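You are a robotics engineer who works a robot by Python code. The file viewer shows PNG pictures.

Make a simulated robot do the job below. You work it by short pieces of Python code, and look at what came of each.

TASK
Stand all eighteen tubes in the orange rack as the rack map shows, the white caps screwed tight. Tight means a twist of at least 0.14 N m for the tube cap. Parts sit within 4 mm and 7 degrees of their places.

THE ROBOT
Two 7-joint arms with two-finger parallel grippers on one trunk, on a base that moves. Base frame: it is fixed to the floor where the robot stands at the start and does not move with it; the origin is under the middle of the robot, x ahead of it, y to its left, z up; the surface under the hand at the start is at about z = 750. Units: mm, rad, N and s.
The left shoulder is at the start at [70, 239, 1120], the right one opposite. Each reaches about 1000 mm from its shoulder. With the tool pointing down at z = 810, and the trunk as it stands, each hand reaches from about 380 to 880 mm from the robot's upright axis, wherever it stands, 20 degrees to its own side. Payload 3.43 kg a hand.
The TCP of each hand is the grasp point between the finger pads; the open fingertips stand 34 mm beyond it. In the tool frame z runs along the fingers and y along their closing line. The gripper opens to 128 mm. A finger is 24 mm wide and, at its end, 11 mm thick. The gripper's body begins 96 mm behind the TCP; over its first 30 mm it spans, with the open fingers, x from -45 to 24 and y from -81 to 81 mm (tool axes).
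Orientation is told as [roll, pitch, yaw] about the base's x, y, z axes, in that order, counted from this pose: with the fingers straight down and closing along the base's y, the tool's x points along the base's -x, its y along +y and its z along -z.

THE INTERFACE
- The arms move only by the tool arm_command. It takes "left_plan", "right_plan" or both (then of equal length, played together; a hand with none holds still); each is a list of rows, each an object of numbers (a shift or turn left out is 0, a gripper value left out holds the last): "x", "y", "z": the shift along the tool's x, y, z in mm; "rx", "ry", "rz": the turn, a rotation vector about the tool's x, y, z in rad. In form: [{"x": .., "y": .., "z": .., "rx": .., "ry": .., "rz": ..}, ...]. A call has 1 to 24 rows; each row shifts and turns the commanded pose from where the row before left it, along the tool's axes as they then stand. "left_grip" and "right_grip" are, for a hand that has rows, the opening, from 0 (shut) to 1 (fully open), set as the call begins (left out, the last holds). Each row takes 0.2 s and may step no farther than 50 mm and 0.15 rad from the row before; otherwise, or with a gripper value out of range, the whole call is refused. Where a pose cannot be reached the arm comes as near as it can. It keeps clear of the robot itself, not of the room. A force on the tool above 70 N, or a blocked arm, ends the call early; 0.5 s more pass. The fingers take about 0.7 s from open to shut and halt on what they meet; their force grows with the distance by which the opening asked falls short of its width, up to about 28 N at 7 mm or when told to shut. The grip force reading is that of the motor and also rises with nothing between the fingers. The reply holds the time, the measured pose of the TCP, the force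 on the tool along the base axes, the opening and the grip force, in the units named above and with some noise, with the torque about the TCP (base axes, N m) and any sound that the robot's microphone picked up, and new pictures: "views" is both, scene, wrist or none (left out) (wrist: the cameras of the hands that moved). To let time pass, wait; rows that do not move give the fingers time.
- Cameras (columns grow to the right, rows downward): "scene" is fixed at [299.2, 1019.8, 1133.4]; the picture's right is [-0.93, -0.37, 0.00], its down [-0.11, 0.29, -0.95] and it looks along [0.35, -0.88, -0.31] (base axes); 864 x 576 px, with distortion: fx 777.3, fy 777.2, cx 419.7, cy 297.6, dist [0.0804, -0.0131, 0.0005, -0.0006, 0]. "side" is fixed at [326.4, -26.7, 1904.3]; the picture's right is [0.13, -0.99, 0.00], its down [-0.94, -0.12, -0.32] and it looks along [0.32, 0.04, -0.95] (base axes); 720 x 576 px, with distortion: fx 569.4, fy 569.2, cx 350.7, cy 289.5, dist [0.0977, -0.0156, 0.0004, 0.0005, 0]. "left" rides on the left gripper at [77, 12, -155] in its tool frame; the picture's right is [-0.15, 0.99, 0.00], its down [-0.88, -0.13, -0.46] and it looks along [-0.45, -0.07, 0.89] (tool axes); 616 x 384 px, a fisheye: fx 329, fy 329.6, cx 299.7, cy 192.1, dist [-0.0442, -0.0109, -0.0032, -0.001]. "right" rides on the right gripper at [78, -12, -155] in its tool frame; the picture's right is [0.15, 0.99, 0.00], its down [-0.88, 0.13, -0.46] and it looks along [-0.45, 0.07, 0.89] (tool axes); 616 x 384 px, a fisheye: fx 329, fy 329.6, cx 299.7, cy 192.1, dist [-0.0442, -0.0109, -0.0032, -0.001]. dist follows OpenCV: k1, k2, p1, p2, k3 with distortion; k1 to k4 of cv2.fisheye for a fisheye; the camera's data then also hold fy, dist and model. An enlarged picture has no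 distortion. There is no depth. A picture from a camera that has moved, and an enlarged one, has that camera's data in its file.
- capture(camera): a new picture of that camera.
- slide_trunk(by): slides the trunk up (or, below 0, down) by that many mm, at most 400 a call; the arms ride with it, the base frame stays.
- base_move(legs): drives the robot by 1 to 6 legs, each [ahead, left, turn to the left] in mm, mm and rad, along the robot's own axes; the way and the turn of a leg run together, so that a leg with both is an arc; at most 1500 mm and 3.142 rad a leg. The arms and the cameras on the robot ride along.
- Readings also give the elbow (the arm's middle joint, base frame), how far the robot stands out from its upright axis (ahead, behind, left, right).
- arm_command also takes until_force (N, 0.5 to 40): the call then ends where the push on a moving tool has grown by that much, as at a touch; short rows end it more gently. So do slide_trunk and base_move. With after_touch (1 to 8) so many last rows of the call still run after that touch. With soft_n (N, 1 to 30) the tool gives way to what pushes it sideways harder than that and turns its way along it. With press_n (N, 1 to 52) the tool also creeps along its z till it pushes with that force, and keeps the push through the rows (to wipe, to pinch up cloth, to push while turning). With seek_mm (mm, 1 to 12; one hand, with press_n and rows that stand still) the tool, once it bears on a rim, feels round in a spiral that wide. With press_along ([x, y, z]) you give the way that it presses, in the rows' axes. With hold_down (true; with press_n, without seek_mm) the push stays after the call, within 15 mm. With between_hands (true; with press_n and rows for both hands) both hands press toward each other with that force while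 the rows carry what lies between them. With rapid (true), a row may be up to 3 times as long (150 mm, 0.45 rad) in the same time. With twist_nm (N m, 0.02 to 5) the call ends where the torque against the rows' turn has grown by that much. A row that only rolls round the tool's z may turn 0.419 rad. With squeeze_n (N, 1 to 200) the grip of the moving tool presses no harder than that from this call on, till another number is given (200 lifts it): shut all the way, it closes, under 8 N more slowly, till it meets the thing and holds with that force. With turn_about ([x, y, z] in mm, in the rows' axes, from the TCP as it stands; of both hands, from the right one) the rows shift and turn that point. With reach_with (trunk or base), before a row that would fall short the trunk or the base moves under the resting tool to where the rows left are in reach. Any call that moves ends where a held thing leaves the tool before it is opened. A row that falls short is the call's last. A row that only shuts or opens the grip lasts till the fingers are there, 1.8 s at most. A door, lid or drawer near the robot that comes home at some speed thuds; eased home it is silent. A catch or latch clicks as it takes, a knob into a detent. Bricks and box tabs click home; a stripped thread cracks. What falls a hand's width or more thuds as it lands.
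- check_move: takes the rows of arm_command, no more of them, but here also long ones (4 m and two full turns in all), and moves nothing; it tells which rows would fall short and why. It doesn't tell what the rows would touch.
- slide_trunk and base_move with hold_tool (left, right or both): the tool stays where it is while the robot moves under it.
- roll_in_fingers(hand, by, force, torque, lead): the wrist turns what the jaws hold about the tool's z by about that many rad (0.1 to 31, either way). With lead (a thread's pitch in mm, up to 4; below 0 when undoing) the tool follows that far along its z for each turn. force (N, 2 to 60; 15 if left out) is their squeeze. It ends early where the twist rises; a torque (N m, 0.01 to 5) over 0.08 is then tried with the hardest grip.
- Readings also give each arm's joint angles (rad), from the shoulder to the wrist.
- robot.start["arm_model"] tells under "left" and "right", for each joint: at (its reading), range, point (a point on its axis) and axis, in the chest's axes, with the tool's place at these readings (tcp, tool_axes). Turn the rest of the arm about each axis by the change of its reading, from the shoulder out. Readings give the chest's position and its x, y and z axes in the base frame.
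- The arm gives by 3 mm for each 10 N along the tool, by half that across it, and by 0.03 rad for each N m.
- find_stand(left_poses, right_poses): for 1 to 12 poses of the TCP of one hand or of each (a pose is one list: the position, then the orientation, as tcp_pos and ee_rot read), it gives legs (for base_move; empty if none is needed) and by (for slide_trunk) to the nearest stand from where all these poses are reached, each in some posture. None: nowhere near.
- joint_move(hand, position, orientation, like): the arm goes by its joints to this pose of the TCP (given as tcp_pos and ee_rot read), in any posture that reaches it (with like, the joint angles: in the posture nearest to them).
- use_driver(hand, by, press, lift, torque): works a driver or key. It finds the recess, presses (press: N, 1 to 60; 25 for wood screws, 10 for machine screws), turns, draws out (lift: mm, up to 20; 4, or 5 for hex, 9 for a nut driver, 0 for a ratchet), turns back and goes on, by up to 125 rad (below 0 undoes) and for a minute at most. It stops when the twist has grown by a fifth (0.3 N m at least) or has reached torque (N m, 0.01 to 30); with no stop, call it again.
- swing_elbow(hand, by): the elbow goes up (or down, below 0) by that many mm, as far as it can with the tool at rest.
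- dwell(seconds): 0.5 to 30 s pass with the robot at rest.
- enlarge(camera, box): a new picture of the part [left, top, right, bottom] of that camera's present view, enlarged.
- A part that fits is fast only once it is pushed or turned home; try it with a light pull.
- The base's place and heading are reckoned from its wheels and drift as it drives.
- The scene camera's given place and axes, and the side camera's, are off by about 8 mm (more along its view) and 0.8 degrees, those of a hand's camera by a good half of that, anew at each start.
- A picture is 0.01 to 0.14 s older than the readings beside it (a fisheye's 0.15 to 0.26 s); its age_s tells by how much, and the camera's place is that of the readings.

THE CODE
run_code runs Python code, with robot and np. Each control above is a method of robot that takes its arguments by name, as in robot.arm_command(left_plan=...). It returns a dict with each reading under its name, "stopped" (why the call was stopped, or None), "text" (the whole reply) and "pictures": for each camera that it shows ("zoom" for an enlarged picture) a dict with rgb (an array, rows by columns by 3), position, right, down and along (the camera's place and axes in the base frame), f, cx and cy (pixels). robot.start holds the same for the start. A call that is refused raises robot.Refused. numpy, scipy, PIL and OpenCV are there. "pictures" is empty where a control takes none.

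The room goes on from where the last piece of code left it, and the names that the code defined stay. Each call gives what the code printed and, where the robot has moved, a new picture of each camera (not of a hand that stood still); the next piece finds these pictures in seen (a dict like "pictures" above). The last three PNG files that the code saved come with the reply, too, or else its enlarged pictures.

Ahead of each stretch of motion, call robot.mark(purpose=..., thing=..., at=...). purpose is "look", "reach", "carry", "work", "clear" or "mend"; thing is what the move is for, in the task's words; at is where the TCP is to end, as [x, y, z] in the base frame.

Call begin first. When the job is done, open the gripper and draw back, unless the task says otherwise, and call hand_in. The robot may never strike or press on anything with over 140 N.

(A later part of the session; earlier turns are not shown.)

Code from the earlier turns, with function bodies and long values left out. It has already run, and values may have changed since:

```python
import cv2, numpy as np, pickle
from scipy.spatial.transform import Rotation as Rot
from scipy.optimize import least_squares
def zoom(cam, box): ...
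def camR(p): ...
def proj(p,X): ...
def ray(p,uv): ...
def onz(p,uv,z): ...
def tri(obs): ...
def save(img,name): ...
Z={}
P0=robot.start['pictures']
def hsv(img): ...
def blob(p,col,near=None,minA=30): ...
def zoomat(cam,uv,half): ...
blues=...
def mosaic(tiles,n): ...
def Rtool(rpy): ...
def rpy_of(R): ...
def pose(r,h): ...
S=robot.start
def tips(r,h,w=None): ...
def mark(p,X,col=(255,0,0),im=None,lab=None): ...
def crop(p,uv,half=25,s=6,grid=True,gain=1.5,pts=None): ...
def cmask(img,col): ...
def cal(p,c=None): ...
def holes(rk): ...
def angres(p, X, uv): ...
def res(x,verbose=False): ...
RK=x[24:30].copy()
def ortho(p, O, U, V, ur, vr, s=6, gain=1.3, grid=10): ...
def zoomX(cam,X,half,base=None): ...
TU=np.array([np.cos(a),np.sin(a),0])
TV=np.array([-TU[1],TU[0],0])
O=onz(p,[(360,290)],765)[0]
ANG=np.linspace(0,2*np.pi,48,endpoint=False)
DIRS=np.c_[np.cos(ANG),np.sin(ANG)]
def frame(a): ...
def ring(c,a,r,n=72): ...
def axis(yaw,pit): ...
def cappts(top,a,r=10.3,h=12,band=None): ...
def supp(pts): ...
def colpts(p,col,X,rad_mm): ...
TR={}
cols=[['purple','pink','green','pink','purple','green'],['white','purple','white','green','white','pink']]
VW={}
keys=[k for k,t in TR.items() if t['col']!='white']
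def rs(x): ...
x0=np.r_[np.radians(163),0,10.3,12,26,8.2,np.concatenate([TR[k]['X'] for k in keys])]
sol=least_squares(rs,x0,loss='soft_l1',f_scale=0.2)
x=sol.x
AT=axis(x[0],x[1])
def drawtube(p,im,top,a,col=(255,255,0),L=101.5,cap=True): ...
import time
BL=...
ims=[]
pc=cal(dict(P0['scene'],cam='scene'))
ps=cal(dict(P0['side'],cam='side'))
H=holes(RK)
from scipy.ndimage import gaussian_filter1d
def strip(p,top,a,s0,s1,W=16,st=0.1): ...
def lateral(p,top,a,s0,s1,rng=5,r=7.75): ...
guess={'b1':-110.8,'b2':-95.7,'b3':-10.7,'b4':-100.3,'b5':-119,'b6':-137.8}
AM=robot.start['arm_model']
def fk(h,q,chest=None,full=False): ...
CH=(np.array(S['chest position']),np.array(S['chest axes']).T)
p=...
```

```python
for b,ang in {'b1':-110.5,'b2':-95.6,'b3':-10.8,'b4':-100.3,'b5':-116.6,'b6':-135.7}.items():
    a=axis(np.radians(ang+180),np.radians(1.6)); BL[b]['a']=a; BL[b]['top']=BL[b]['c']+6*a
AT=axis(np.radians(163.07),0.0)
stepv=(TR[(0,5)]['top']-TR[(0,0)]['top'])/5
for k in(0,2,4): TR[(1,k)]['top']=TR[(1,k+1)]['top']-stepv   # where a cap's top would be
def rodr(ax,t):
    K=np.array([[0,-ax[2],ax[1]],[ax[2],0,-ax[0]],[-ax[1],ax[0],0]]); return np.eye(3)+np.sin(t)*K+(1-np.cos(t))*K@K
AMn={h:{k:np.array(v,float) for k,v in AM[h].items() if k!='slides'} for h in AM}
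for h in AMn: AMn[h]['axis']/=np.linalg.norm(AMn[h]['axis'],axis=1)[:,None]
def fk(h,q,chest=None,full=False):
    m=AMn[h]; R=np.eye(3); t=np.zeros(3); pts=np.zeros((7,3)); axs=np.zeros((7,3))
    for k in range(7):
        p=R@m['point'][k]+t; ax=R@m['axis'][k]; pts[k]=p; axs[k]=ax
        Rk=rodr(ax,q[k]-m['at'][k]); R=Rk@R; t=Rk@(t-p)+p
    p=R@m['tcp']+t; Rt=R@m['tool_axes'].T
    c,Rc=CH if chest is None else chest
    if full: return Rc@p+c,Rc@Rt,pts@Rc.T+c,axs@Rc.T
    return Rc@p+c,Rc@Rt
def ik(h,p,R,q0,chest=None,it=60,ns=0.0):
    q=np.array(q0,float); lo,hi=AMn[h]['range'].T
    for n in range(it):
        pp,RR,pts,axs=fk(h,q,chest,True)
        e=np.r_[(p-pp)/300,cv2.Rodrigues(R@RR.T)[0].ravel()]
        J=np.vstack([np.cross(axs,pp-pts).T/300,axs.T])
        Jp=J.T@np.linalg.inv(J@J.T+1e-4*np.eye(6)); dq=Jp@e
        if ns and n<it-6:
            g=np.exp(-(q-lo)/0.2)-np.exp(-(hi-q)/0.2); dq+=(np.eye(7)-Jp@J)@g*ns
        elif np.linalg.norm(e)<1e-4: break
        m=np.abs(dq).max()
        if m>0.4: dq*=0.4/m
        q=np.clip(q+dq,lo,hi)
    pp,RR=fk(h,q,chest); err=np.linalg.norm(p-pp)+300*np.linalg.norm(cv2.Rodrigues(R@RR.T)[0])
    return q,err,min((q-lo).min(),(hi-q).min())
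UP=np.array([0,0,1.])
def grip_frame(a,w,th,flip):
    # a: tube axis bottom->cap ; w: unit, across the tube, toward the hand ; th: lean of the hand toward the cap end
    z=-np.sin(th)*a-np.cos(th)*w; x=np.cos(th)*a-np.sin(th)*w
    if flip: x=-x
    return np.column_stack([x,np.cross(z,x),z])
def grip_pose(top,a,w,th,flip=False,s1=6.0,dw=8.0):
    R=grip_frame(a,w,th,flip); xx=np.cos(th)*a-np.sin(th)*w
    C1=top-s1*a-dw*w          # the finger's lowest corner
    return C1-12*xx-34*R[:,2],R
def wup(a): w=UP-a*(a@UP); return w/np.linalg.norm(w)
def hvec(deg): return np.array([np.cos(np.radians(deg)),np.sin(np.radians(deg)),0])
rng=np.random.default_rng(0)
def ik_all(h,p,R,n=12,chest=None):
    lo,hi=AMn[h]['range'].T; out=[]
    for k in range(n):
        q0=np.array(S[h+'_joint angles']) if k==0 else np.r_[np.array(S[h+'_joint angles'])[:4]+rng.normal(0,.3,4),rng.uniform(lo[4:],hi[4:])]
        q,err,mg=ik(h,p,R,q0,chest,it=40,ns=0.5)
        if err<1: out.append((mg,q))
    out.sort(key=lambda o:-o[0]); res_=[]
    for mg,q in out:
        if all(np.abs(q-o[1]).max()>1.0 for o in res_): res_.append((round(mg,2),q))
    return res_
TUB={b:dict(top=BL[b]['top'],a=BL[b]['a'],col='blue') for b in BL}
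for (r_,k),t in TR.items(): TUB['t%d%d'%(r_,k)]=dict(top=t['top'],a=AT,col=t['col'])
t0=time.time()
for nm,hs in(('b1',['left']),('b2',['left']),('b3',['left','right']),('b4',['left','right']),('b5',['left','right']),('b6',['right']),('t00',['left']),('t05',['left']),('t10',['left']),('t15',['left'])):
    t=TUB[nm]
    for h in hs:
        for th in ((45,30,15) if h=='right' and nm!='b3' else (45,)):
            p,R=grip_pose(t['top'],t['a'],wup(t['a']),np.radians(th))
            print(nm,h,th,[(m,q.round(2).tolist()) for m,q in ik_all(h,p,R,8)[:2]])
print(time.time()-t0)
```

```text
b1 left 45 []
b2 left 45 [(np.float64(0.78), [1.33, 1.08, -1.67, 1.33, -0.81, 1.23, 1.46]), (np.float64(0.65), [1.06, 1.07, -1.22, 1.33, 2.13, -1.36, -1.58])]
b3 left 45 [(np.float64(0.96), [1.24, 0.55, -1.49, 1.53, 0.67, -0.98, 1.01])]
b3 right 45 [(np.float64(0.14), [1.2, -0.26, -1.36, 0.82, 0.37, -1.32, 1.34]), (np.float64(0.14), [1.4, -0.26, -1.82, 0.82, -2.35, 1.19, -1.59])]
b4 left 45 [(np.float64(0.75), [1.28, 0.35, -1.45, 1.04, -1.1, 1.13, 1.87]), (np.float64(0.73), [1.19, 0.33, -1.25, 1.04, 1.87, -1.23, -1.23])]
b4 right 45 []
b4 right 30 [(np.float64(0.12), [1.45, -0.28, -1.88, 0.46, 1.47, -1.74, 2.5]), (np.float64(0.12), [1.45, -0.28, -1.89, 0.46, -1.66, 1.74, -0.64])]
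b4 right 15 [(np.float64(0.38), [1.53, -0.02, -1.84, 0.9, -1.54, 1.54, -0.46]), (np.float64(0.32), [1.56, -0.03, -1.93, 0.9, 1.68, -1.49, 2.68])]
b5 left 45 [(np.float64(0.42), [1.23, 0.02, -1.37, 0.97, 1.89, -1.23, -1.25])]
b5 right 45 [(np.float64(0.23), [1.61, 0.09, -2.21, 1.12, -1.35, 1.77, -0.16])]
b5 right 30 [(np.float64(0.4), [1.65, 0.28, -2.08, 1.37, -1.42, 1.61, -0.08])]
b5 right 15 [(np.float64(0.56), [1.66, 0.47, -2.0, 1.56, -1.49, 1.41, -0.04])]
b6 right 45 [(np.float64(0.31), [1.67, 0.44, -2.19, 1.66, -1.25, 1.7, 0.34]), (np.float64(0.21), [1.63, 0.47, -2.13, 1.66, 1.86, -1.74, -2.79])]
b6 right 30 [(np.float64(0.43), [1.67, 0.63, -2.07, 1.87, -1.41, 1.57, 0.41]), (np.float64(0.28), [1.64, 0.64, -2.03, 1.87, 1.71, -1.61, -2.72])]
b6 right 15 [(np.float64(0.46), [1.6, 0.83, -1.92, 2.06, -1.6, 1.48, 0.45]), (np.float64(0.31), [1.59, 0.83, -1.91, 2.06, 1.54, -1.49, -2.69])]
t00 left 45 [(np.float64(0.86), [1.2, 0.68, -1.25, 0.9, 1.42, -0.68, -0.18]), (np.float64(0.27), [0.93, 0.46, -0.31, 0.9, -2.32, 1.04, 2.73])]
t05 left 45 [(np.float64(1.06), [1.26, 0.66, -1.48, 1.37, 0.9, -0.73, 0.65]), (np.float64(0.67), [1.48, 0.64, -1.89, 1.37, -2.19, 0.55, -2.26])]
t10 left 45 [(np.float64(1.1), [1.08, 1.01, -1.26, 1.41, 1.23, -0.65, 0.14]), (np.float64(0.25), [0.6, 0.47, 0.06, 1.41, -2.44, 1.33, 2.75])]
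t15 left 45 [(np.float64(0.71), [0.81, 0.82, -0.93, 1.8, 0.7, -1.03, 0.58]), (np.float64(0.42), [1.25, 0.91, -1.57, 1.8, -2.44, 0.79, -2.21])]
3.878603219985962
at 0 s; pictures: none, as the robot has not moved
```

```python
H=holes(RK); ZTOP=854.1
def hole_top(i,j,dz=0): return np.r_[H[i,j,:2],ZTOP+dz]
def place_pose(i,j,head,th=45,s1=4.0,dw=8.0,flip=False,dz=0): return grip_pose(hole_top(i,j,dz),UP,-hvec(head),np.radians(th),flip,s1,dw)
def show(h,p,R,lab,n=8): print(lab,h,[(float(m),q.round(2).tolist()) for m,q in ik_all(h,p,R,n)[:2]])
for ij in((0,0),(5,0),(2,2),(4,2)):
    for head in(-155.8,-135,-110.8,-65.8,-20.8,5,24.2):
        show('left',*place_pose(*ij,head),(ij,head))
for ij in((4,1),(0,2),(5,2)):
    for head in(-20.8,24.2,69.2,114.2): show('right',*place_pose(*ij,head),(ij,head))
for ij in((4,0),(2,1),(3,2)):
    for head in(45,69.2): show('right',*place_pose(*ij,head,18,30,14),('hold',ij,head))
t=TUB['b1']
for th in(15,20,25,30): show('left',*grip_pose(t['top'],t['a'],wup(t['a']),np.radians(th)),('b1',th))
```

```text
((0, 0), -155.8) left [(0.5, [1.61, 0.7, -1.88, 1.65, -0.79, 1.51, -1.91]), (0.45, [1.55, 0.71, -1.78, 1.65, 2.3, -1.55, 1.28])]
((0, 0), -135) left [(0.63, [1.46, 0.88, -1.65, 1.79, -0.88, 1.37, -1.58]), (0.59, [1.38, 0.88, -1.54, 1.79, 2.22, -1.42, 1.6])]
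((0, 0), -110.8) left [(0.52, [1.27, 1.06, -1.43, 1.99, 2.1, -1.15, 1.96]), (0.52, [0.91, 0.98, -0.93, 1.99, -1.19, 1.37, -1.06])]
((0, 0), -65.8) left [(0.08, [0.99, 1.25, -1.22, 2.43, -1.83, 0.79, 0.0]), (0.08, [1.93, 1.18, -2.33, 2.43, 1.15, -0.42, -2.91])]
((0, 0), -20.8) left []
((0, 0), 5) left []
((0, 0), 24.2) left []
((5, 0), -155.8) left [(0.22, [1.6, 0.24, -2.01, 0.8, -0.63, 1.78, -2.24]), (0.19, [1.55, 0.26, -1.86, 0.8, 2.4, -1.82, 0.95])]
((5, 0), -135) left [(0.4, [1.46, 0.48, -1.61, 1.09, 2.3, -1.6, 1.36]), (0.38, [1.44, 0.48, -1.56, 1.09, -0.88, 1.62, -1.76])]
((5, 0), -110.8) left [(0.7, [1.33, 0.68, -1.4, 1.42, 2.14, -1.31, 1.83]), (0.63, [1.26, 0.67, -1.27, 1.42, -1.08, 1.37, -1.28])]
((5, 0), -65.8) left [(0.53, [0.95, 0.83, -0.96, 1.98, -1.77, 1.06, -0.18]), (0.08, [0.83, 0.75, -0.77, 1.98, 1.32, -1.2, 2.92])]
((5, 0), -20.8) left [(0.23, [1.2, 0.75, -1.4, 2.29, -2.55, 1.35, 1.18]), (0.23, [1.5, 0.74, -1.77, 2.29, 0.58, -1.2, -1.73])]
((5, 0), 5) left [(0.27, [1.69, 0.46, -2.0, 2.25, -2.46, 1.53, 2.03]), (0.27, [1.65, 0.48, -1.94, 2.25, 0.67, -1.56, -1.15])]
((5, 0), 24.2) left [(0.4, [1.79, 0.26, -2.09, 2.12, -2.21, 1.61, 2.38]), (0.39, [1.8, 0.25, -2.11, 2.12, 0.94, -1.6, -0.75])]
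((2, 2), -155.8) left [(0.48, [1.56, 0.49, -1.79, 1.47, -0.79, 1.53, -1.85]), (0.45, [1.52, 0.49, -1.72, 1.47, 2.31, -1.56, 1.32])]
((2, 2), -135) left [(0.66, [1.43, 0.66, -1.6, 1.65, -0.9, 1.35, -1.49]), (0.63, [1.42, 0.66, -1.58, 1.65, 2.23, -1.36, 1.66])]
((2, 2), -110.8) left [(0.62, [1.3, 0.83, -1.44, 1.9, 2.04, -1.1, 2.09]), (0.62, [1.44, 0.84, -1.63, 1.9, -1.01, 1.0, -1.11])]
((2, 2), -65.8) left [(0.15, [1.01, 0.95, -1.17, 2.36, -2.0, 0.97, 0.21]), (0.15, [1.75, 0.91, -2.11, 2.36, 0.9, -0.5, -2.51])]
((2, 2), -20.8) left []
((2, 2), 5) left []
((2, 2), 24.2) left [(0.15, [1.82, 0.06, -2.1, 2.37, -2.07, 1.76, 2.78]), (0.15, [1.91, 0.0, -2.18, 2.37, 1.1, -1.65, -0.31])]
((4, 2), -155.8) left [(0.4, [1.59, 0.32, -1.89, 1.14, -0.69, 1.61, -2.01]), (0.34, [1.53, 0.33, -1.75, 1.14, 2.35, -1.67, 1.19])]
((4, 2), -135) left [(0.57, [1.46, 0.52, -1.62, 1.37, 2.29, -1.43, 1.54]), (0.57, [1.45, 0.52, -1.6, 1.37, -0.86, 1.44, -1.6])]
((4, 2), -110.8) left [(0.85, [1.43, 0.7, -1.59, 1.66, -0.97, 1.08, -1.19]), (0.8, [1.31, 0.7, -1.41, 1.66, 2.06, -1.17, 2.02])]
((4, 2), -65.8) left [(0.35, [1.17, 0.85, -1.32, 2.17, -1.93, 0.89, 0.16]), (0.34, [1.76, 0.79, -2.09, 2.17, 1.1, -0.43, -2.66])]
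((4, 2), -20.8) left [(0.11, [1.45, 0.6, -1.75, 2.41, -2.61, 1.44, 1.56]), (0.1, [1.59, 0.57, -1.91, 2.41, 0.53, -1.36, -1.45])]
((4, 2), 5) left [(0.19, [1.77, 0.25, -2.07, 2.32, -2.38, 1.61, 2.3]), (0.19, [1.74, 0.26, -2.05, 2.32, 0.76, -1.63, -0.86])]
((4, 2), 24.2) left [(0.34, [1.86, 0.05, -2.13, 2.17, 1.06, -1.62, -0.53]), (0.02, [0.31, -0.39, -0.57, 2.17, 2.25, 1.96, 0.41])]
((4, 1), -20.8) right [(0.22, [1.77, -0.18, -1.99, 1.85, -2.04, 1.67, 2.44])]
((4, 1), 24.2) right [(0.34, [1.49, 0.25, -1.76, 2.17, 0.6, -1.45, -1.52]), (0.33, [1.54, 0.24, -1.81, 2.17, -2.53, 1.41, 1.67])]
((4, 1), 69.2) right [(0.5, [1.23, 0.51, -1.39, 2.02, -2.05, 0.95, 0.31]), (0.48, [1.64, 0.48, -1.91, 2.02, 1.04, -0.56, -2.52])]
((4, 1), 114.2) right [(0.79, [1.33, 0.39, -1.43, 1.49, -1.14, 1.15, -1.04]), (0.78, [1.27, 0.37, -1.32, 1.49, 1.92, -1.22, 2.13])]
((0, 2), -20.8) right [(0.01, [1.82, -0.39, -1.96, 2.05, 1.29, -1.78, -0.34])]
((0, 2), 24.2) right [(0.08, [1.71, -0.07, -1.99, 2.44, 0.67, -1.64, -0.93]), (0.08, [1.72, -0.07, -2.0, 2.44, -2.47, 1.63, 2.22])]
((0, 2), 69.2) right [(0.12, [1.3, 0.46, -1.59, 2.4, -2.39, 1.08, 0.84])]
((0, 2), 114.2) right [(0.54, [1.63, 0.43, -1.9, 1.98, 2.07, -0.61, 2.34]), (0.54, [1.19, 0.45, -1.34, 1.98, -1.44, 1.08, -0.6])]
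((5, 2), -20.8) right [(0.33, [1.78, -0.08, -2.02, 1.91, -2.08, 1.63, 2.42]), (0.32, [1.79, -0.08, -2.04, 1.91, 1.07, -1.62, -0.71])]
((5, 2), 24.2) right [(0.32, [1.51, 0.37, -1.78, 2.2, 0.59, -1.36, -1.57]), (0.32, [1.64, 0.34, -1.92, 2.2, -2.54, 1.28, 1.7])]
((5, 2), 69.2) right [(0.52, [1.61, 0.59, -1.87, 1.99, -1.94, 0.54, 0.39]), (0.4, [1.82, 0.5, -2.17, 1.99, 1.08, -0.32, -2.5])]
((5, 2), 114.2) right [(0.78, [1.31, 0.44, -1.38, 1.45, -1.12, 1.23, -1.12]), (0.6, [1.15, 0.39, -1.1, 1.45, 1.83, -1.41, 2.09])]
('hold', (4, 0), 45) right [(0.43, [1.29, 0.39, -1.93, 2.09, -0.26, -0.97, -1.47]), (0.21, [0.11, -0.19, -0.39, 2.09, 0.34, -1.1, 2.73])]
('hold', (4, 0), 69.2) right [(0.6, [0.82, 0.5, -1.21, 1.91, -2.25, 0.47, 0.06]), (0.6, [1.37, 0.5, -1.95, 1.91, -0.52, -0.29, -1.29])]
('hold', (2, 1), 45) right [(0.24, [1.21, 0.39, -1.95, 2.27, -0.32, -1.18, -1.54]), (0.06, [1.31, 0.35, -2.07, 2.27, 2.81, 1.22, 1.74])]
('hold', (2, 1), 69.2) right [(0.38, [0.19, 0.06, -0.42, 2.13, 0.88, -1.2, 2.59]), (0.38, [0.56, 0.49, -1.0, 2.13, -2.39, 0.68, 0.03])]
('hold', (3, 2), 45) right [(0.23, [1.15, 0.55, -1.86, 2.28, -0.31, -1.03, -1.61]), (0.11, [1.38, 0.46, -2.13, 2.28, 2.75, 1.13, 1.81])]
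('hold', (3, 2), 69.2) right [(0.4, [0.22, 0.15, -0.36, 2.11, 1.0, -1.19, 2.56]), (0.4, [0.7, 0.64, -1.14, 2.11, -2.31, 0.51, 0.08])]
('b1', 15) left [(0.62, [1.54, 0.94, -1.86, 0.96, -1.18, 1.38, 1.17]), (0.58, [1.47, 0.95, -1.73, 0.96, 1.88, -1.43, -1.96])]
('b1', 20) left [(0.55, [1.5, 0.9, -1.83, 0.82, -1.09, 1.46, 1.06]), (0.46, [1.38, 0.91, -1.54, 0.82, 1.86, -1.55, -2.05])]
('b1', 25) left [(0.46, [1.47, 0.84, -1.85, 0.64, -0.99, 1.55, 0.94]), (0.39, [1.38, 0.85, -1.56, 0.64, 1.94, -1.62, -2.16])]
('b1', 30) left [(0.29, [1.43, 0.72, -1.91, 0.32, -0.84, 1.69, 0.77]), (0.27, [1.37, 0.72, -1.54, 0.32, 1.98, -1.74, -2.34])]
at 0 s; pictures: none, as the robot has not moved
```

```python
from scipy.spatial.transform import Slerp
LAST=dict(S)
CMD={h:pose(S,h) for h in('left','right')}
def logR(R): return Rot.from_matrix(R).as_rotvec()
def expR(v): return Rot.from_rotvec(v).as_matrix()
def to_rows(start,poses):
    p0,R0=start; rows=[]
    for p,R in poses:
        d=R0.T@(p-p0); v=logR(R0.T@R)
        rows.append(dict(x=float(d[0]),y=float(d[1]),z=float(d[2]),rx=float(v[0]),ry=float(v[1]),rz=float(v[2]))); p0,R0=p,R
    return rows
GP=np.array([0,0,26.])   # the point between the fingertips that the paths carry
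def rounded(pts,rad,n=40):
    pts=[np.asarray(p,float) for p in pts]; out=[pts[0]]
    for k in range(1,len(pts)-1):
        a,b,c=pts[k-1:k+2]; la,lc=np.linalg.norm(b-a),np.linalg.norm(c-b); r=rad[k-1] if hasattr(rad,'__len__') else rad
        r1,r2=(r if hasattr(r,'__len__') else (r,r))
        s=b+(a-b)/la*min(r1,la*(0.5 if k>1 else 1)); e=b+(c-b)/lc*min(r2,lc*(0.5 if k<len(pts)-2 else 1))
        for t in np.linspace(0,1,n): out.append((1-t)**2*s+2*t*(1-t)*b+t*t*e)
    out.append(pts[-1]); out=np.array(out); s=np.r_[0,np.cumsum(np.linalg.norm(np.diff(out,axis=0),axis=1))]
    ss=np.linspace(0,s[-1],400); return ss,np.column_stack([np.interp(ss,s+1e-9*np.arange(len(s)),out[:,k]) for k in range(3)])
def path(start,end,via=(),rad=80,hold=(0,0),viaR=None,v=(14,10),vmax=47,w=0.146,long_way=False,N=None):
    p0,R0=start; p1,R1=end
    ss,G=rounded([p0+R0@GP,*via,p1+R1@GP],rad); L=ss[-1]
    f=np.clip((ss-hold[0])/max(L-hold[0]-hold[1],1e-6),0,1); f=0.6*f+0.4*f*f*(3-2*f)
    if viaR is None:
        rv=logR(R0.T@R1)
        if long_way: rv=rv*(1-2*np.pi/np.linalg.norm(rv))
        Rs=R0@Rot.from_rotvec(np.outer(f,rv)).as_matrix()
    else:
        A=R0@Rot.from_rotvec(np.outer(f,logR(R0.T@viaR))).as_matrix(); B=viaR@Rot.from_rotvec(np.outer(f,logR(viaR.T@R1))).as_matrix()
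        Rs=A@Rot.from_rotvec(f[:,None]*Rot.from_matrix(A.transpose(0,2,1)@B).as_rotvec()).as_matrix()
    Ps=G-Rs@GP
    dp=np.linalg.norm(np.diff(Ps,axis=0),axis=1); dr=Rot.from_matrix(Rs[:-1].transpose(0,2,1)@Rs[1:]).magnitude(); sm=(ss[1:]+ss[:-1])/2
    vl=np.minimum(vmax,np.minimum(np.sqrt(v[0]**2+36*sm),np.sqrt(v[1]**2+30*(L-sm))))
    c=np.r_[0,np.cumsum(np.maximum(dp/vl,dr/w))]; n=max(int(np.ceil(c[-1])),N or 1)
    idx=np.interp(np.linspace(0,c[-1],n+1)[1:],c,np.arange(len(c))); sl=Slerp(np.arange(len(c)),Rot.from_matrix(Rs))
    out=[(np.array([np.interp(i,np.arange(len(c)),Ps[:,k]) for k in range(3)]),sl(min(i,len(c)-1)).as_matrix()) for i in idx]
    out[-1]=(np.array(p1,float),R1); return out
def line(start,end,n):
    (p0,R0),(p1,R1)=start,end; rv=logR(R0.T@R1); t=np.linspace(0,1,n+1)[1:]; t=0.5*t+0.5*t*t*(3-2*t)
    return [(p0+(p1-p0)*s,R0@expR(rv*s)) for s in t]
def shift(P,d): return (P[0]+np.asarray(d,float),P[1])
LOG=[]
def go(left=None,right=None,lg=None,rg=None,**kw):
    global LAST
    plans={h:list(P) for h,P in(('left',left),('right',right)) if P is not None}; n=max(len(P) for P in plans.values())
    for h,P in plans.items(): P+= [P[-1]]*(n-len(P))
    chunks=int(np.ceil(n/24)); size=int(np.ceil(n/chunks))
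    for c in range(0,n,size):
        a=dict(kw)
        for h,P in plans.items():
            a[h+'_plan']=to_rows(CMD[h],P[c:c+size]); g={'left':lg,'right':rg}[h]
            if g is not None: a[h+'_grip']=float(g)/128
        r=robot.arm_command(**a); LAST=r; LOG.append(r['text'])
        for h,P in plans.items():
            want=P[c:c+size][-1]; m=pose(r,h); CMD[h]=m if r['stopped'] else want
            print('%s t=%.1f n=%d err'%(h,r['t'],len(P[c:c+size])),m[0]-want[0],'deg',np.degrees(logR(m[1]@want[1].T)),'F',r[h+'_contact_force'],'w',r[h+'_gripper_width'],'g',r[h+'_grasp_force'])
        if r['stopped']: print('STOPPED',r['stopped']); break
    extra=[l for l in r['text'].split('\n') if not l.startswith(('t:','left_','right_','trunk travel','robot x','stands out','chest '))]
    if extra: print(extra)
    return r
def check(h,poses,start=None):
    r=robot.check_move(**{h+'_plan':to_rows(start or CMD[h],poses)}); return r['text']
# ---- clearance model
def boxpts(lo,hi,st=4):
    ax=[np.linspace(l,h_,max(2,int(np.ceil((h_-l)/st))+1)) for l,h_ in zip(lo,hi)]; g=np.stack(np.meshgrid(*ax,indexing='ij'),-1).reshape(-1,3)
    return g[np.any(np.isclose(g,lo)|np.isclose(g,hi),axis=1)]
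def handpts(h,w):
    L=[]
    for s in(-1,1):
        for z0,z1,t,st in((-8,34,11,2.5),(-96,-8,20,6)):
            b=boxpts([-12,w/2,z0],[12,w/2+t,z1],st); b[:,1]*=s; L.append(b)
    L.append(boxpts([-45,-81,-160],[24,81,-96],12)); L.append(boxpts([-50,-50,-290],[50,50,-160],20)); y=12 if h=='left' else -12
    L.append(boxpts([57,y-20,-185],[102,y+20,-140],10)); return np.vstack(L)
STAND={}   # (i,j) -> colour
LYING=set(TUB)
WC={}
def capsule_d(X,A,B,r):
    d=B-A; t=np.clip((X-A)@d/(d@d),0,1); return np.linalg.norm(X-A-t[:,None]*d,axis=1)-r
def cyl_d(X,top,a,r,hh):
    s=(top-X)@a; rr=np.linalg.norm(X-top+s[:,None]*a,axis=1)-r; ds=np.maximum(-s,s-hh)
    return np.where((rr>0)|(ds>0),np.hypot(np.maximum(rr,0),np.maximum(ds,0)),np.maximum(rr,ds))
def tube_d(X,top,a): return np.minimum(cyl_d(X,top,a,10.2,12.5),capsule_d(X,top-8*a,top-93.5*a,8))
def box_d(X,c,ang,half):
    Y=(X-c)@Rot.from_euler('z',ang).as_matrix(); q=np.abs(Y)-half; return np.linalg.norm(np.maximum(q,0),axis=1)+np.minimum(q.max(1),0)
TRAYC=np.r_[(TR[(0,2)]['top']+TR[(0,3)]['top'])[:2]/2+38*AT[:2],750]
def obstacles(X,skip=()):
    D={'table':X[:,2]-748,'tray':box_d(X,TRAYC,np.radians(163.07),np.array([158,124,2.])),'rack':box_d(X,np.r_[RK[:2],772],RK[3],np.array([100,49,24.2]))}
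    bu=np.array([103,404,0.]); bu/=np.linalg.norm(bu); bn=np.array([bu[1],-bu[0],0]); Y=X-np.array([792,-115,748.]); 
    s_=Y@bu; t_=Y@bn; D['map']=np.maximum.reduce([s_,-417-s_,Y[:,2]-267,(Y[:,2]*0.55-t_)*0.876])
    for n in LYING: D[n]=tube_d(X,TUB[n]['top'],TUB[n]['a'])
    for ij in STAND: D[ij]=tube_d(X,hole_top(*ij),UP)
    for n,c in WC.items(): D[n]=cyl_d(X,c,UP,10,12.5)
    return {k:v.min() for k,v in D.items() if k not in skip}
def tubepts(top,a): return np.vstack([ring(top-s*a,a,8,10) for s in np.arange(14,95,6.)]+[ring(top-99*a,a,5.7,8),[top-101.5*a]])
def clear(h,poses,w,held=None,skip=(),start=None,sub=3,lim=12):
    HP=handpts(h,w); P=[start or CMD[h]]+list(poses); worst={}
    for k in range(1,len(P)):
        for t in np.arange(1,sub+1)/sub:
            p=P[k-1][0]*(1-t)+P[k][0]*t; R=P[k-1][1]@expR(t*logR(P[k-1][1].T@P[k][1]))
            for nm,pts in(('hand',HP),('tube',None if held is None else tubepts(*held))):
                if pts is None: continue
                for o,d in obstacles(pts@R.T+p,skip).items():
                    if d<worst.get((nm,o),(lim,))[0]: worst[nm,o]=(round(float(d),1),k)
    print('clearance (%d rows):'%len(poses),sorted(worst.items(),key=lambda kv:kv[1][0]))
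def sim(h,poses,q=None):
    q=np.array(LAST[h+'_joint angles']) if q is None else q; worst=(9,0); emax=0
    for k,(p,R) in enumerate(poses):
        q,e,m=ik(h,p,R,q,it=10,ns=0.1); worst=min(worst,(round(float(m),2),k)); emax=max(emax,e)
    print('sim end q',q,'margin',worst,'err %.1f'%emax); return q
def pick_pose(n,th=45,s1=4.0,dw=7.5,flip=False):
    t=TUB[n]; return grip_pose(t['top'],t['a'],wup(t['a']),np.radians(th),flip,s1,dw)
G=pick_pose('t14',s1=6); PRE=shift(G,25*AT+35*UP)
pl=path(CMD['left'],PRE,via=[PRE[0]+PRE[1]@GP+50*AT+90*UP],hold=(0,30))
clear('left',pl,26); sim('left',pl); print(check('left',pl)); print(G[0],rpy_of(G[1]))
```

```text
clearance (10 rows): []
sim end q [ 1.24  1.02 -1.48  1.86  0.81 -0.81  0.8 ] margin (0.07, 0) err 0.0
every row is in reach
[738.5  304.23 786.89] [ 0.   -0.79 -0.3 ]
at 0 s; pictures: scene, side
```

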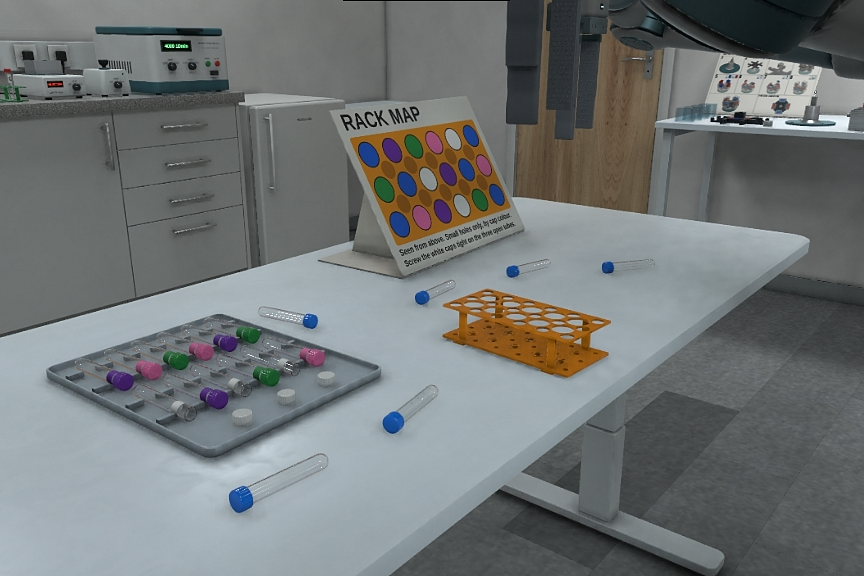

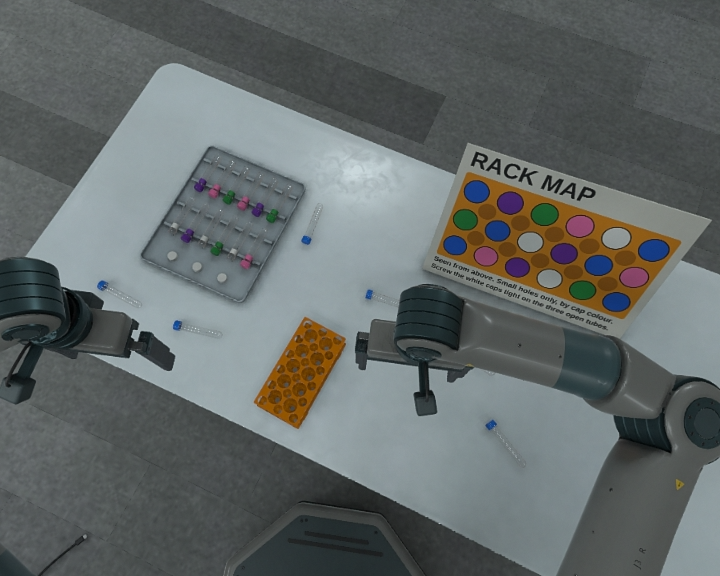

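```python
def edgefit(views,model,x0,rng=4,it=4,verbose=True,wfun=None):
    """fit the convex outline of model(x) (3D points) to the strongest edge along its normals"""
    x=np.array(x0,float)
    for n in range(it):
        T=[]
        for p in views:
            uv=proj(p,model(x)); hull=cv2.convexHull(uv.astype(np.float32))[:,0]
            c=np.vstack([hull,hull[:1]]); s=np.r_[0,np.cumsum(np.linalg.norm(np.diff(c,axis=0),axis=1))]; ss=np.linspace(0,s[-1],90,endpoint=False)
            Q=np.c_[np.interp(ss,s,c[:,0]),np.interp(ss,s,c[:,1])]; tg=np.roll(Q,-1,0)-np.roll(Q,1,0); nr=np.c_[tg[:,1],-tg[:,0]]; nr/=np.linalg.norm(nr,axis=1)[:,None]
            nr*=np.sign(((Q-Q.mean(0))*nr).sum(1))[:,None]
            pxmm=p['f']/((model(x).mean(0)-p['position'])@p['along']); rr=max(rng*0.6**n*pxmm,2.5); ts=np.arange(-rr,rr+.01,0.25)
            im=cv2.GaussianBlur(p['rgb'].astype(np.float32),(0,0),0.8); g=(Q[:,None]+ts[None,:,None]*nr[:,None]).astype(np.float32)
            pr=cv2.remap(im,g[...,0],g[...,1],cv2.INTER_LINEAR); gr=np.linalg.norm(np.gradient(pr,axis=1),axis=2); k=gr.argmax(1)
            wt=np.clip(gr.max(1)/np.percentile(gr.max(1),60),0,1)*((k>0)&(k<len(ts)-1))
            if wfun: wt=wt*wfun(p,Q,nr)
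            T.append((p,nr,((Q+ts[k][:,None]*nr)*nr).sum(1),wt/pxmm))
        f=lambda x:np.concatenate([((proj(p,model(x))@nr.T).max(0)-d)*w_ for p,nr,d,w_ in T]+[(x-x0)*0.01])
        sol=least_squares(f,x,loss='cauchy',f_scale=0.2); x=sol.x
    if verbose: print('fit',x,'med res %.2f'%np.median(np.abs(sol.fun)))
    return x
def outline(p,im,pts,col=(255,255,0)):
    h=cv2.convexHull(np.round(proj(p,pts)*8).astype(np.int32)); cv2.polylines(im,[h],True,col,1,cv2.LINE_AA,3)
def around(p,im,X,half=110):
    c=np.round(proj(p,X)[0]).astype(int); im=cv2.copyMakeBorder(im,300,300,300,300,cv2.BORDER_CONSTANT); return im[c[1]+300-half:c[1]+300+half,c[0]+300-half:c[0]+300+half]
tiles=[]
for nm,(u,v) in{'c0':(-61,-115),'c2':(-1.5,-111),'c4':(58,-107.5)}.items():
    X=O-TV*u+TU*v; X[2]=764
    vs=[zoomX(c,X,50) for c in('side','scene')]
    m=lambda x:cappts(x[:3],UP,x[3],x[4])
    x=edgefit(vs,m,np.r_[X,9.9,12.3],rng=2); WC[nm]=x[:3].copy()
    for p in vs:
        im=p['rgb'].copy(); outline(p,im,m(x)); tiles.append(around(p,im,x[:3]-[0,0,6]))
for nm in('t10','t12','t14'):
    t=TUB[nm]; vs=[zoomX(c,t['top']-40*AT,55) for c in('side','scene')]
    print(nm,[[np.round(lateral(p,t['top'],AT,s,s+14,rng=3)[:2],2) for s in(30,52,78)] for p in vs])
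    for p in vs:
        im=p['rgb'].copy(); cv2.polylines(im,[np.round(proj(p,ring(t['top']-1.5*AT,AT,8))*8).astype(np.int32)],True,(255,255,0),1,cv2.LINE_AA,3); tiles.append(around(p,im,t['top']))
save(mosaic(tiles,6),'a.png')
save(np.clip(np.hstack([zoom('scene',[436,280,536,380])['rgb'][:,140:730],zoom('scene',[520,285,620,385])['rgb'][:,140:730]])*1.5,0,255).astype(np.uint8),'b.png')
```

```text
fit [741.31 422.88 763.53   9.75  11.19] med res 0.06
fit [723.8  365.33 763.44   9.8   11.1 ] med res 0.07
fit [706.33 307.75 763.47   9.75  11.27] med res 0.07
t10 [[array([1.85, 4.93]), array([1.55, 7.01]), array([1.5 , 7.35])], [array([-2.15, 15.12]), array([-2.1 , 19.56]), array([-2.25, 12.21])]]
t12 [[array([1.55, 2.83]), array([0.25, 4.63]), array([1.45, 3.86])], [array([-2.1 , 17.71]), array([-2.  , 23.34]), array([-2.25, 14.31])]]
t14 [[array([2.45, 3.95]), array([0.15, 4.85]), array([0.45, 4.56])], [array([-1.75,  8.14]), array([-2.1 , 23.28]), array([-2.15, 12.92])]]
at 0 s; pictures: a.png, b.png
```

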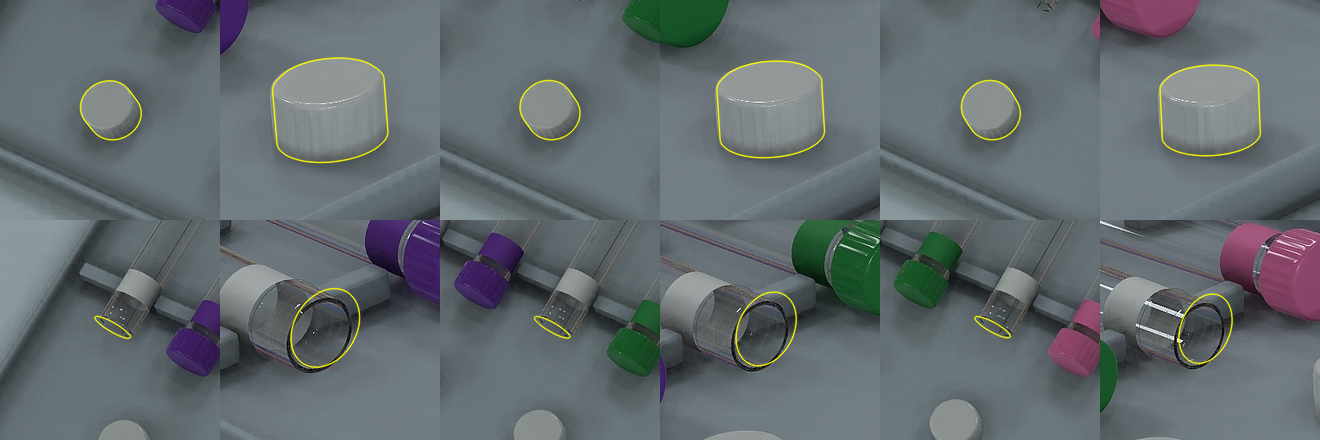

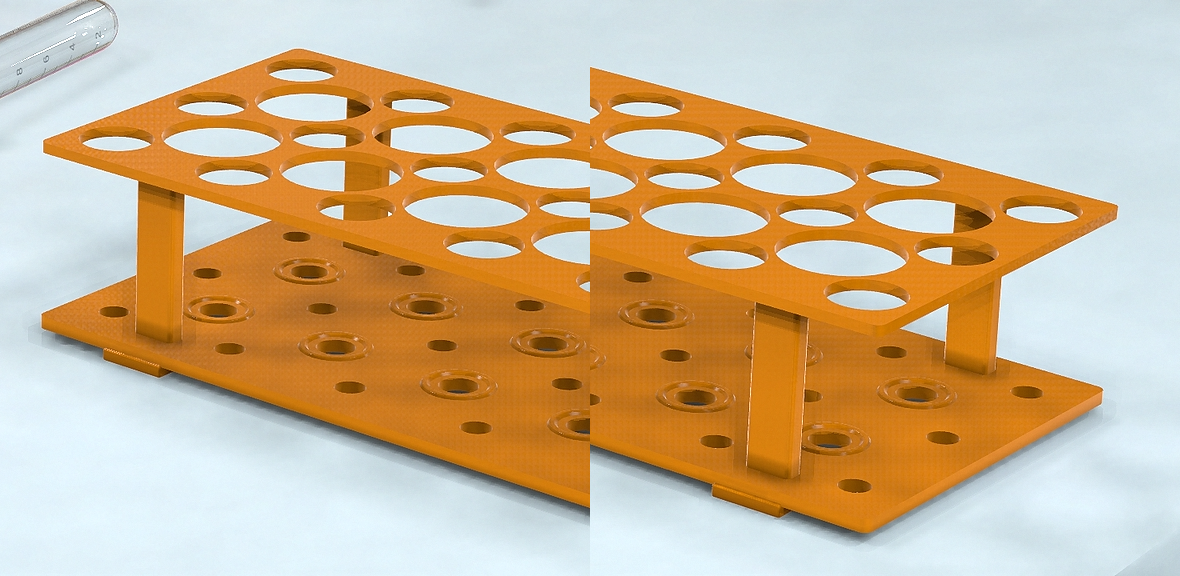

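```python
AT1=axis(np.radians(163.07),np.radians(1.2))
for n,t in TUB.items():
    if n[0]=='t':
        if t['col']=='white': t['top']=np.r_[t['top'][:2],759.65]; t['a']=AT
        else: t['a']=AT1
for nm in('t11','t15','t00','t05'):
    t=TUB[nm]; vs=[zoomX(c,t['top']-40*AT,55) for c in('side','scene')]
    print(nm,[[np.round(lateral(p,t['top'],t['a'],s,s+14,rng=2)[:2],2) for s in(30,52,78)] for p in vs])
G=pick_pose('t14',s1=8,dw=6.2); PRE=shift(G,15*AT+25*UP)
pl=path(CMD['left'],PRE,via=[PRE[0]+PRE[1]@GP+50*AT+90*UP],hold=(0,30))
robot.mark(purpose='reach',thing='open tube in the tray',at=G[0].tolist())
r=go(left=pl,lg=26); print(r['text'])
```

```text
t11 [[array([0.65, 3.62]), array([-0.35,  4.2 ]), array([0.75, 4.86])], [array([-0.4 , 13.88]), array([-0.5 , 19.48]), array([ 0.15, 10.18])]]
t15 [[array([-0.5 ,  3.97]), array([-0.55,  5.6 ]), array([-0.45,  4.22])], [array([-2.  ,  5.75]), array([-2.  ,  5.19]), array([-0.2 ,  3.83])]]
t00 [[array([ 0.5 , 11.26]), array([ 0.6, 12.6]), array([ 0.7 , 12.54])], [array([-1.3 ,  5.29]), array([-0.2, 25. ]), array([1.25, 6.86])]]
t05 [[array([1.2 , 4.85]), array([0.65, 5.77]), array([0.7 , 7.12])], [array([-2.,  0.]), array([-0.4 , 17.42]), array([0.45, 5.47])]]
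left t=3.3 n=10 err [ 1.23 -1.52 -0.78] deg [-0.05 -0.02 -0.01] F [1.4, 0.4, -0.4] w 26.2 g 0.1
["left joints allow a turn about the tool's z of: [4.712, -3.84]"]
t: 3.3
left_tcp_pos: [727.3, 306.5, 810.2]
left_ee_rot: [-0.001, -0.786, -0.295]
left_contact_force: [1.4, 0.4, -0.4]
left_wrist_torque: [0.0, 0.02, 0.03]
left_gripper_width: 26.2
left_grasp_force: 0.1
left_joint angles: [1.192, 0.988, -1.424, 1.822, 0.806, -0.813, 0.771]
left_elbow: [316.8, 579.7, 1024.5]
right_tcp_pos: [514.9, -84.1, 1035.3]
right_ee_rot: [-0.002, 0.001, 0.0]
right_contact_force: [0.4, 0.1, 1.1]
right_wrist_torque: [-0.01, -0.01, 0.0]
right_gripper_width: 128.1
right_grasp_force: 0.2
right_joint angles: [1.66, 0.459, -1.239, 1.941, -1.356, 1.885, -1.613]
right_elbow: [465.3, -402.5, 1165.1]
left joints allow a turn about the tool's z of: [4.712, -3.84]
trunk travel left (down, up): [-600.0, 340.0]
robot x, y, heading: [-0.4, 0.9, -0.002]
stands out: [765.0, 299.0, 658.0, 475.0]
chest position: [3.8, 1.2, 1118.9]
chest axes: [[1.0, 0.0, -0.0041], [0.0, 1.0, -0.0009], [0.0041, 0.0009, 1.0]]
at 3 s; pictures: scene, left, side, 115_zoom.png, 116_zoom.png, 117_zoom.png
```

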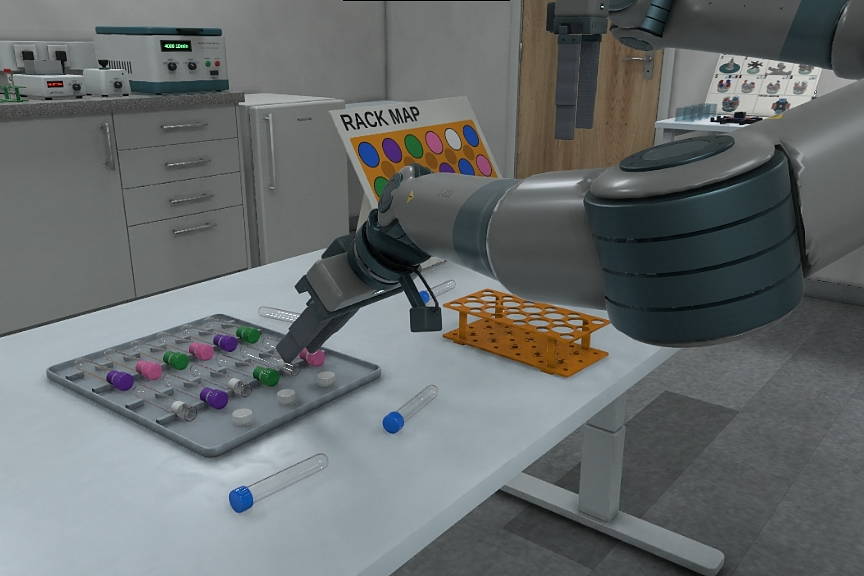

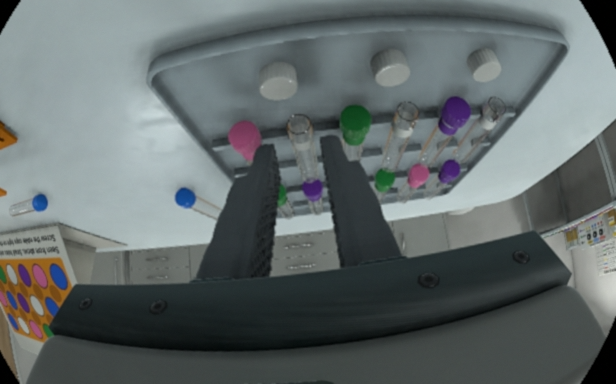

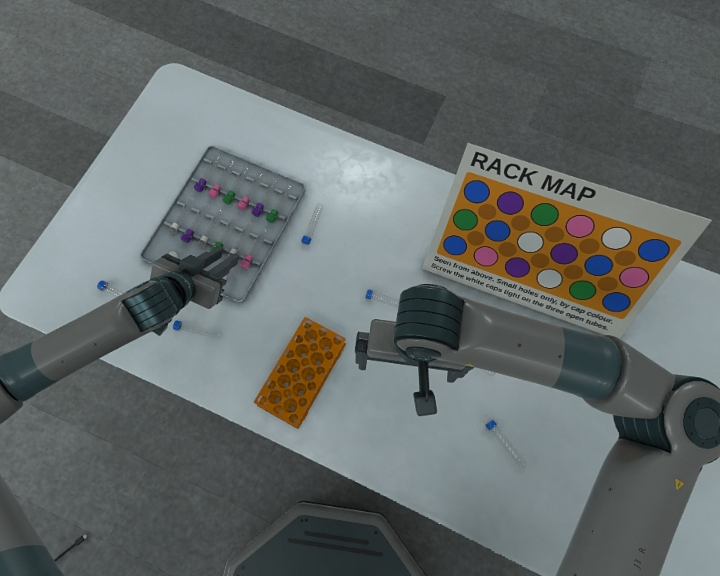

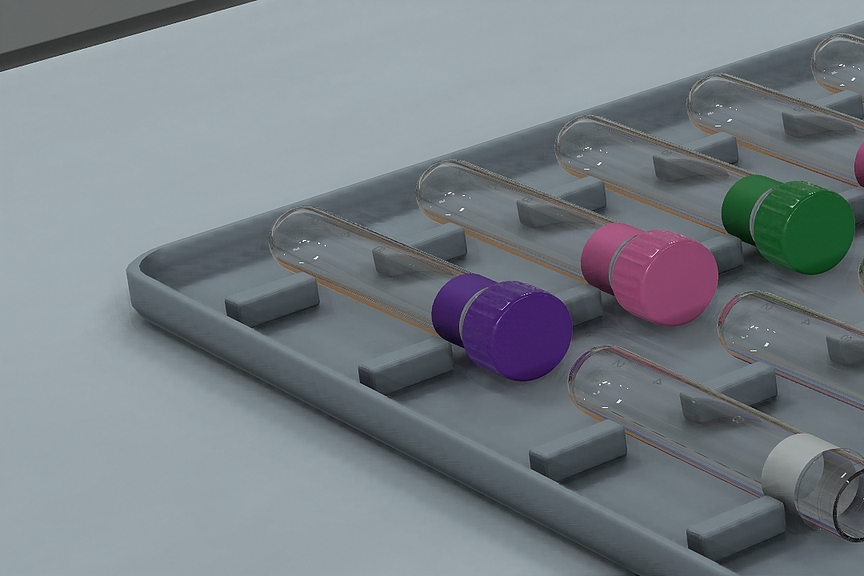

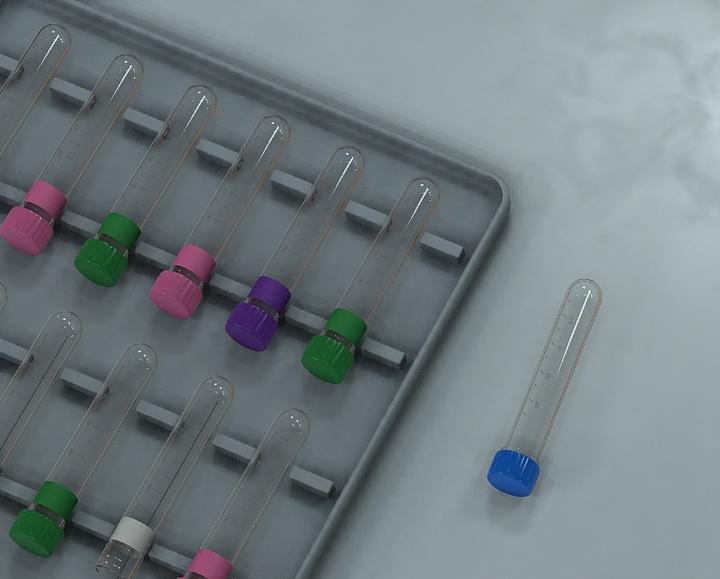

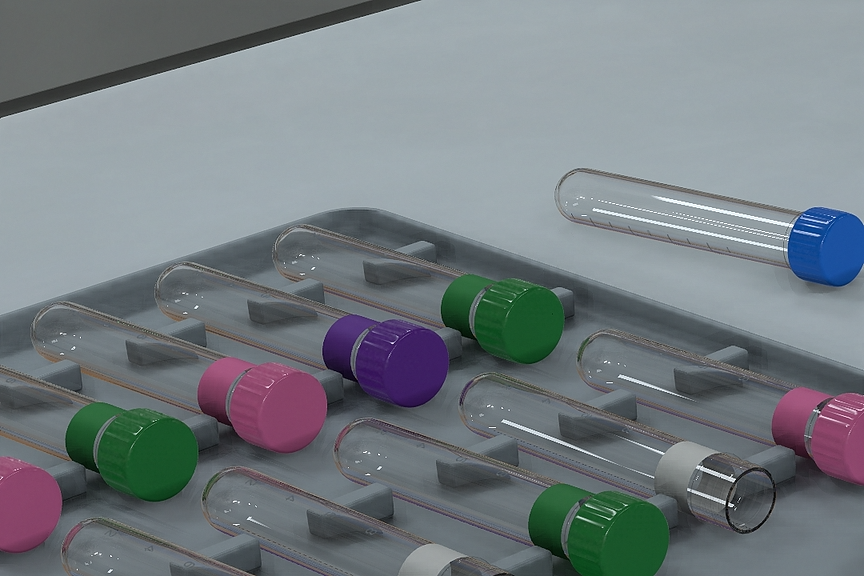

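```python
def cap_now(cam):
    r=robot.capture(camera=cam); p=dict(r['pictures'][cam]); p['cam']=cam; return p,r
def zX(cam,X,half,base=None):
    if base is None: base=P0[cam] if cam in('side','scene') else cap_now(cam)[0]
    return zoomX(cam,X,half,base)
def fingerlines(p,im,P,w,col=(255,0,0)):
    for s in(-1,1):
        Q=np.array([[-12,s*w/2,-20],[-12,s*w/2,34],[12,s*w/2,34],[12,s*w/2,-20]])@P[1].T+P[0]
        cv2.polylines(im,[np.round(proj(p,Q)*8).astype(np.int32)],False,col,1,cv2.LINE_AA,3)
        Q=np.array([[-12,s*w/2,34],[-12,s*(w/2+11),34],[12,s*(w/2+11),34],[12,s*w/2,34]])@P[1].T+P[0]
        cv2.polylines(im,[np.round(proj(p,Q)*8).astype(np.int32)],False,col,1,cv2.LINE_AA,3)
def scene_overlay(p,h=None,gain=1.4):
    im=np.clip(p['rgb']*gain,0,255).astype(np.uint8)
    for n in LYING:
        t=TUB[n]
        if (t['top']-p['position'])@p['along']<60: continue
        if t['col']=='white': outline(p,im,ring(t['top']-2*t['a'],t['a'],8))
        else: outline(p,im,cappts(t['top'],t['a'],9.75 if n[0]=='t' else 10.3,12))
    for n,c in WC.items():
        if (c-p['position'])@p['along']>60: outline(p,im,cappts(c,UP,9.75,11.5))
    if h: fingerlines(p,im,pose(LAST,h),LAST[h+'_gripper_width'])
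    return im
base,rc=cap_now('left'); print(rc.keys(), base['position'])
pw=zX('left',TUB['t14']['top'],85,base); ps=zX('scene',PRE[0]+PRE[1]@GP,55); pd=zX('side',PRE[0]+PRE[1]@GP,50)
save(cv2.resize(scene_overlay(pw,'left'),None,fx=1.5,fy=1.5),'a.png'); save(np.hstack([scene_overlay(ps,'left')[:576,130:730],scene_overlay(pd,'left')[:576,60:660]]),'b.png')
```

```text
dict_keys(['stopped', 'text', 'taken', 'pictures']) [572.8 364.5 864. ]
at 3 s; pictures: a.png, b.png
```

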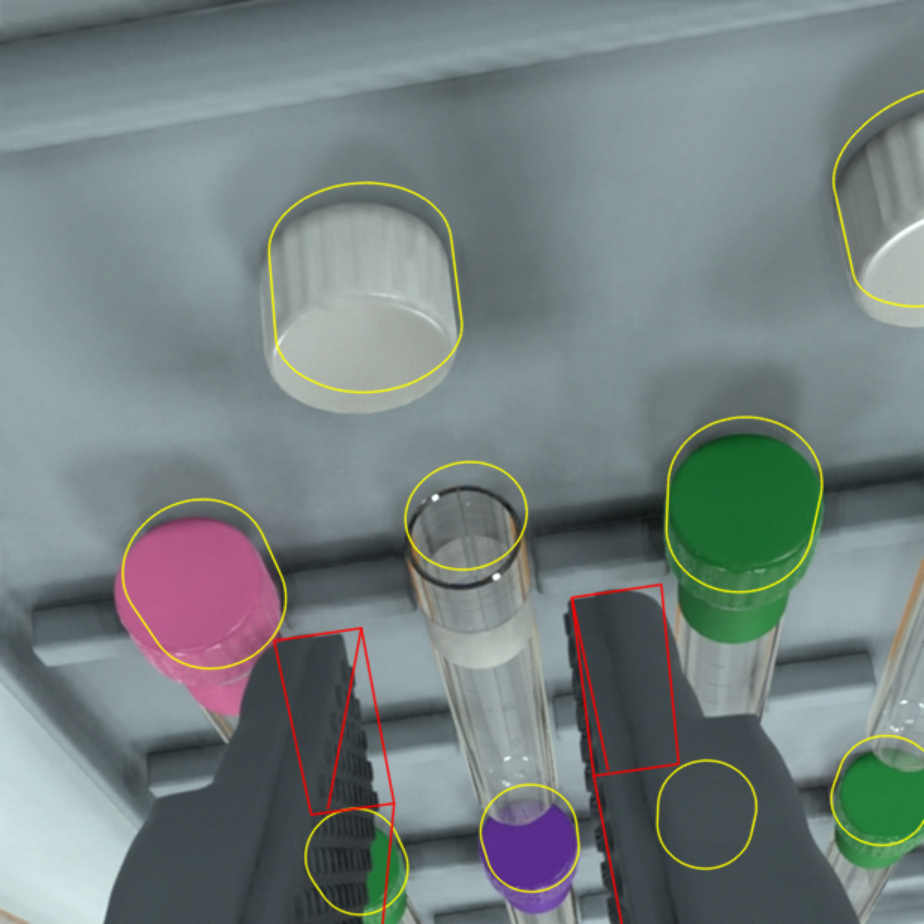

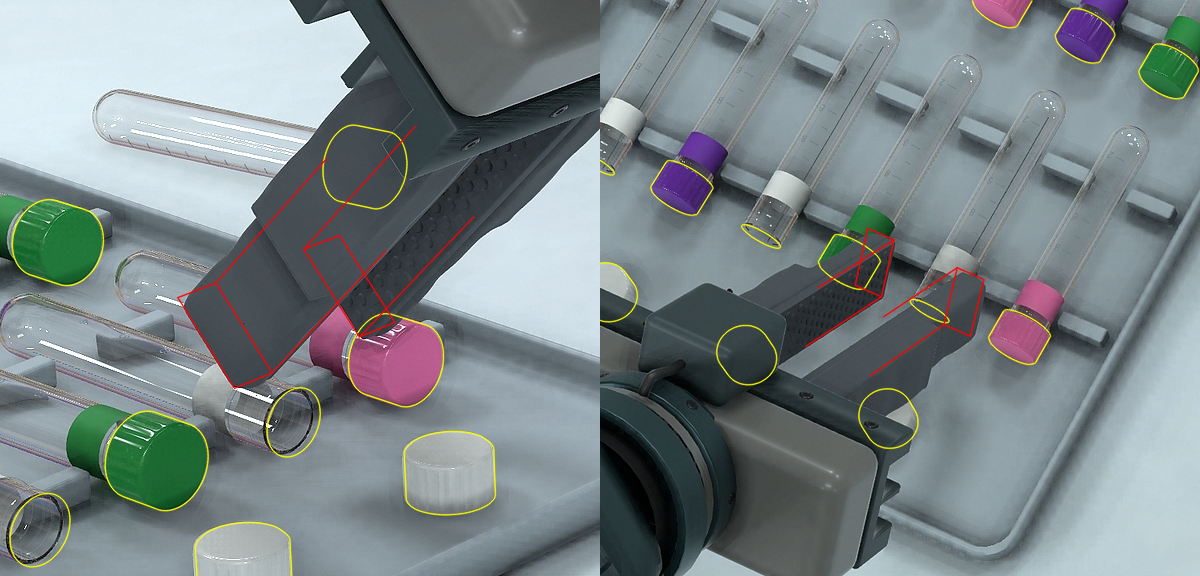

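```python
def big(p,X,half,s,gain,draw=None):
    c=np.round(proj(p,X)[0]).astype(int); q=dict(p); im=cv2.copyMakeBorder(p['rgb'],300,300,300,300,cv2.BORDER_CONSTANT)[c[1]+300-half:c[1]+300+half,c[0]+300-half:c[0]+300+half]
    q['rgb']=cv2.resize(np.clip(im*gain,0,255).astype(np.uint8),None,fx=s,fy=s,interpolation=cv2.INTER_CUBIC)
    q['f']=p['f']*s; q['cx']=(p['cx']-c[0]+half+0.5)*s-0.5; q['cy']=(p['cy']-c[1]+half+0.5)*s-0.5; return q
P=pose(LAST,'left'); Xt=P[0]+P[1]@np.array([0,0,24.])
q1=big(ps,Xt,150,2,2.2); q2=big(pd,Xt,100,3,2.2)
ims=[]
for q in(q1,q2):
    im=q['rgb'].copy(); fingerlines(q,im,P,26.2); ims.append(np.vstack([q['rgb'],im]))
save(np.hstack(ims),'a.png')
```

```text
at 3 s; pictures: a.png
```

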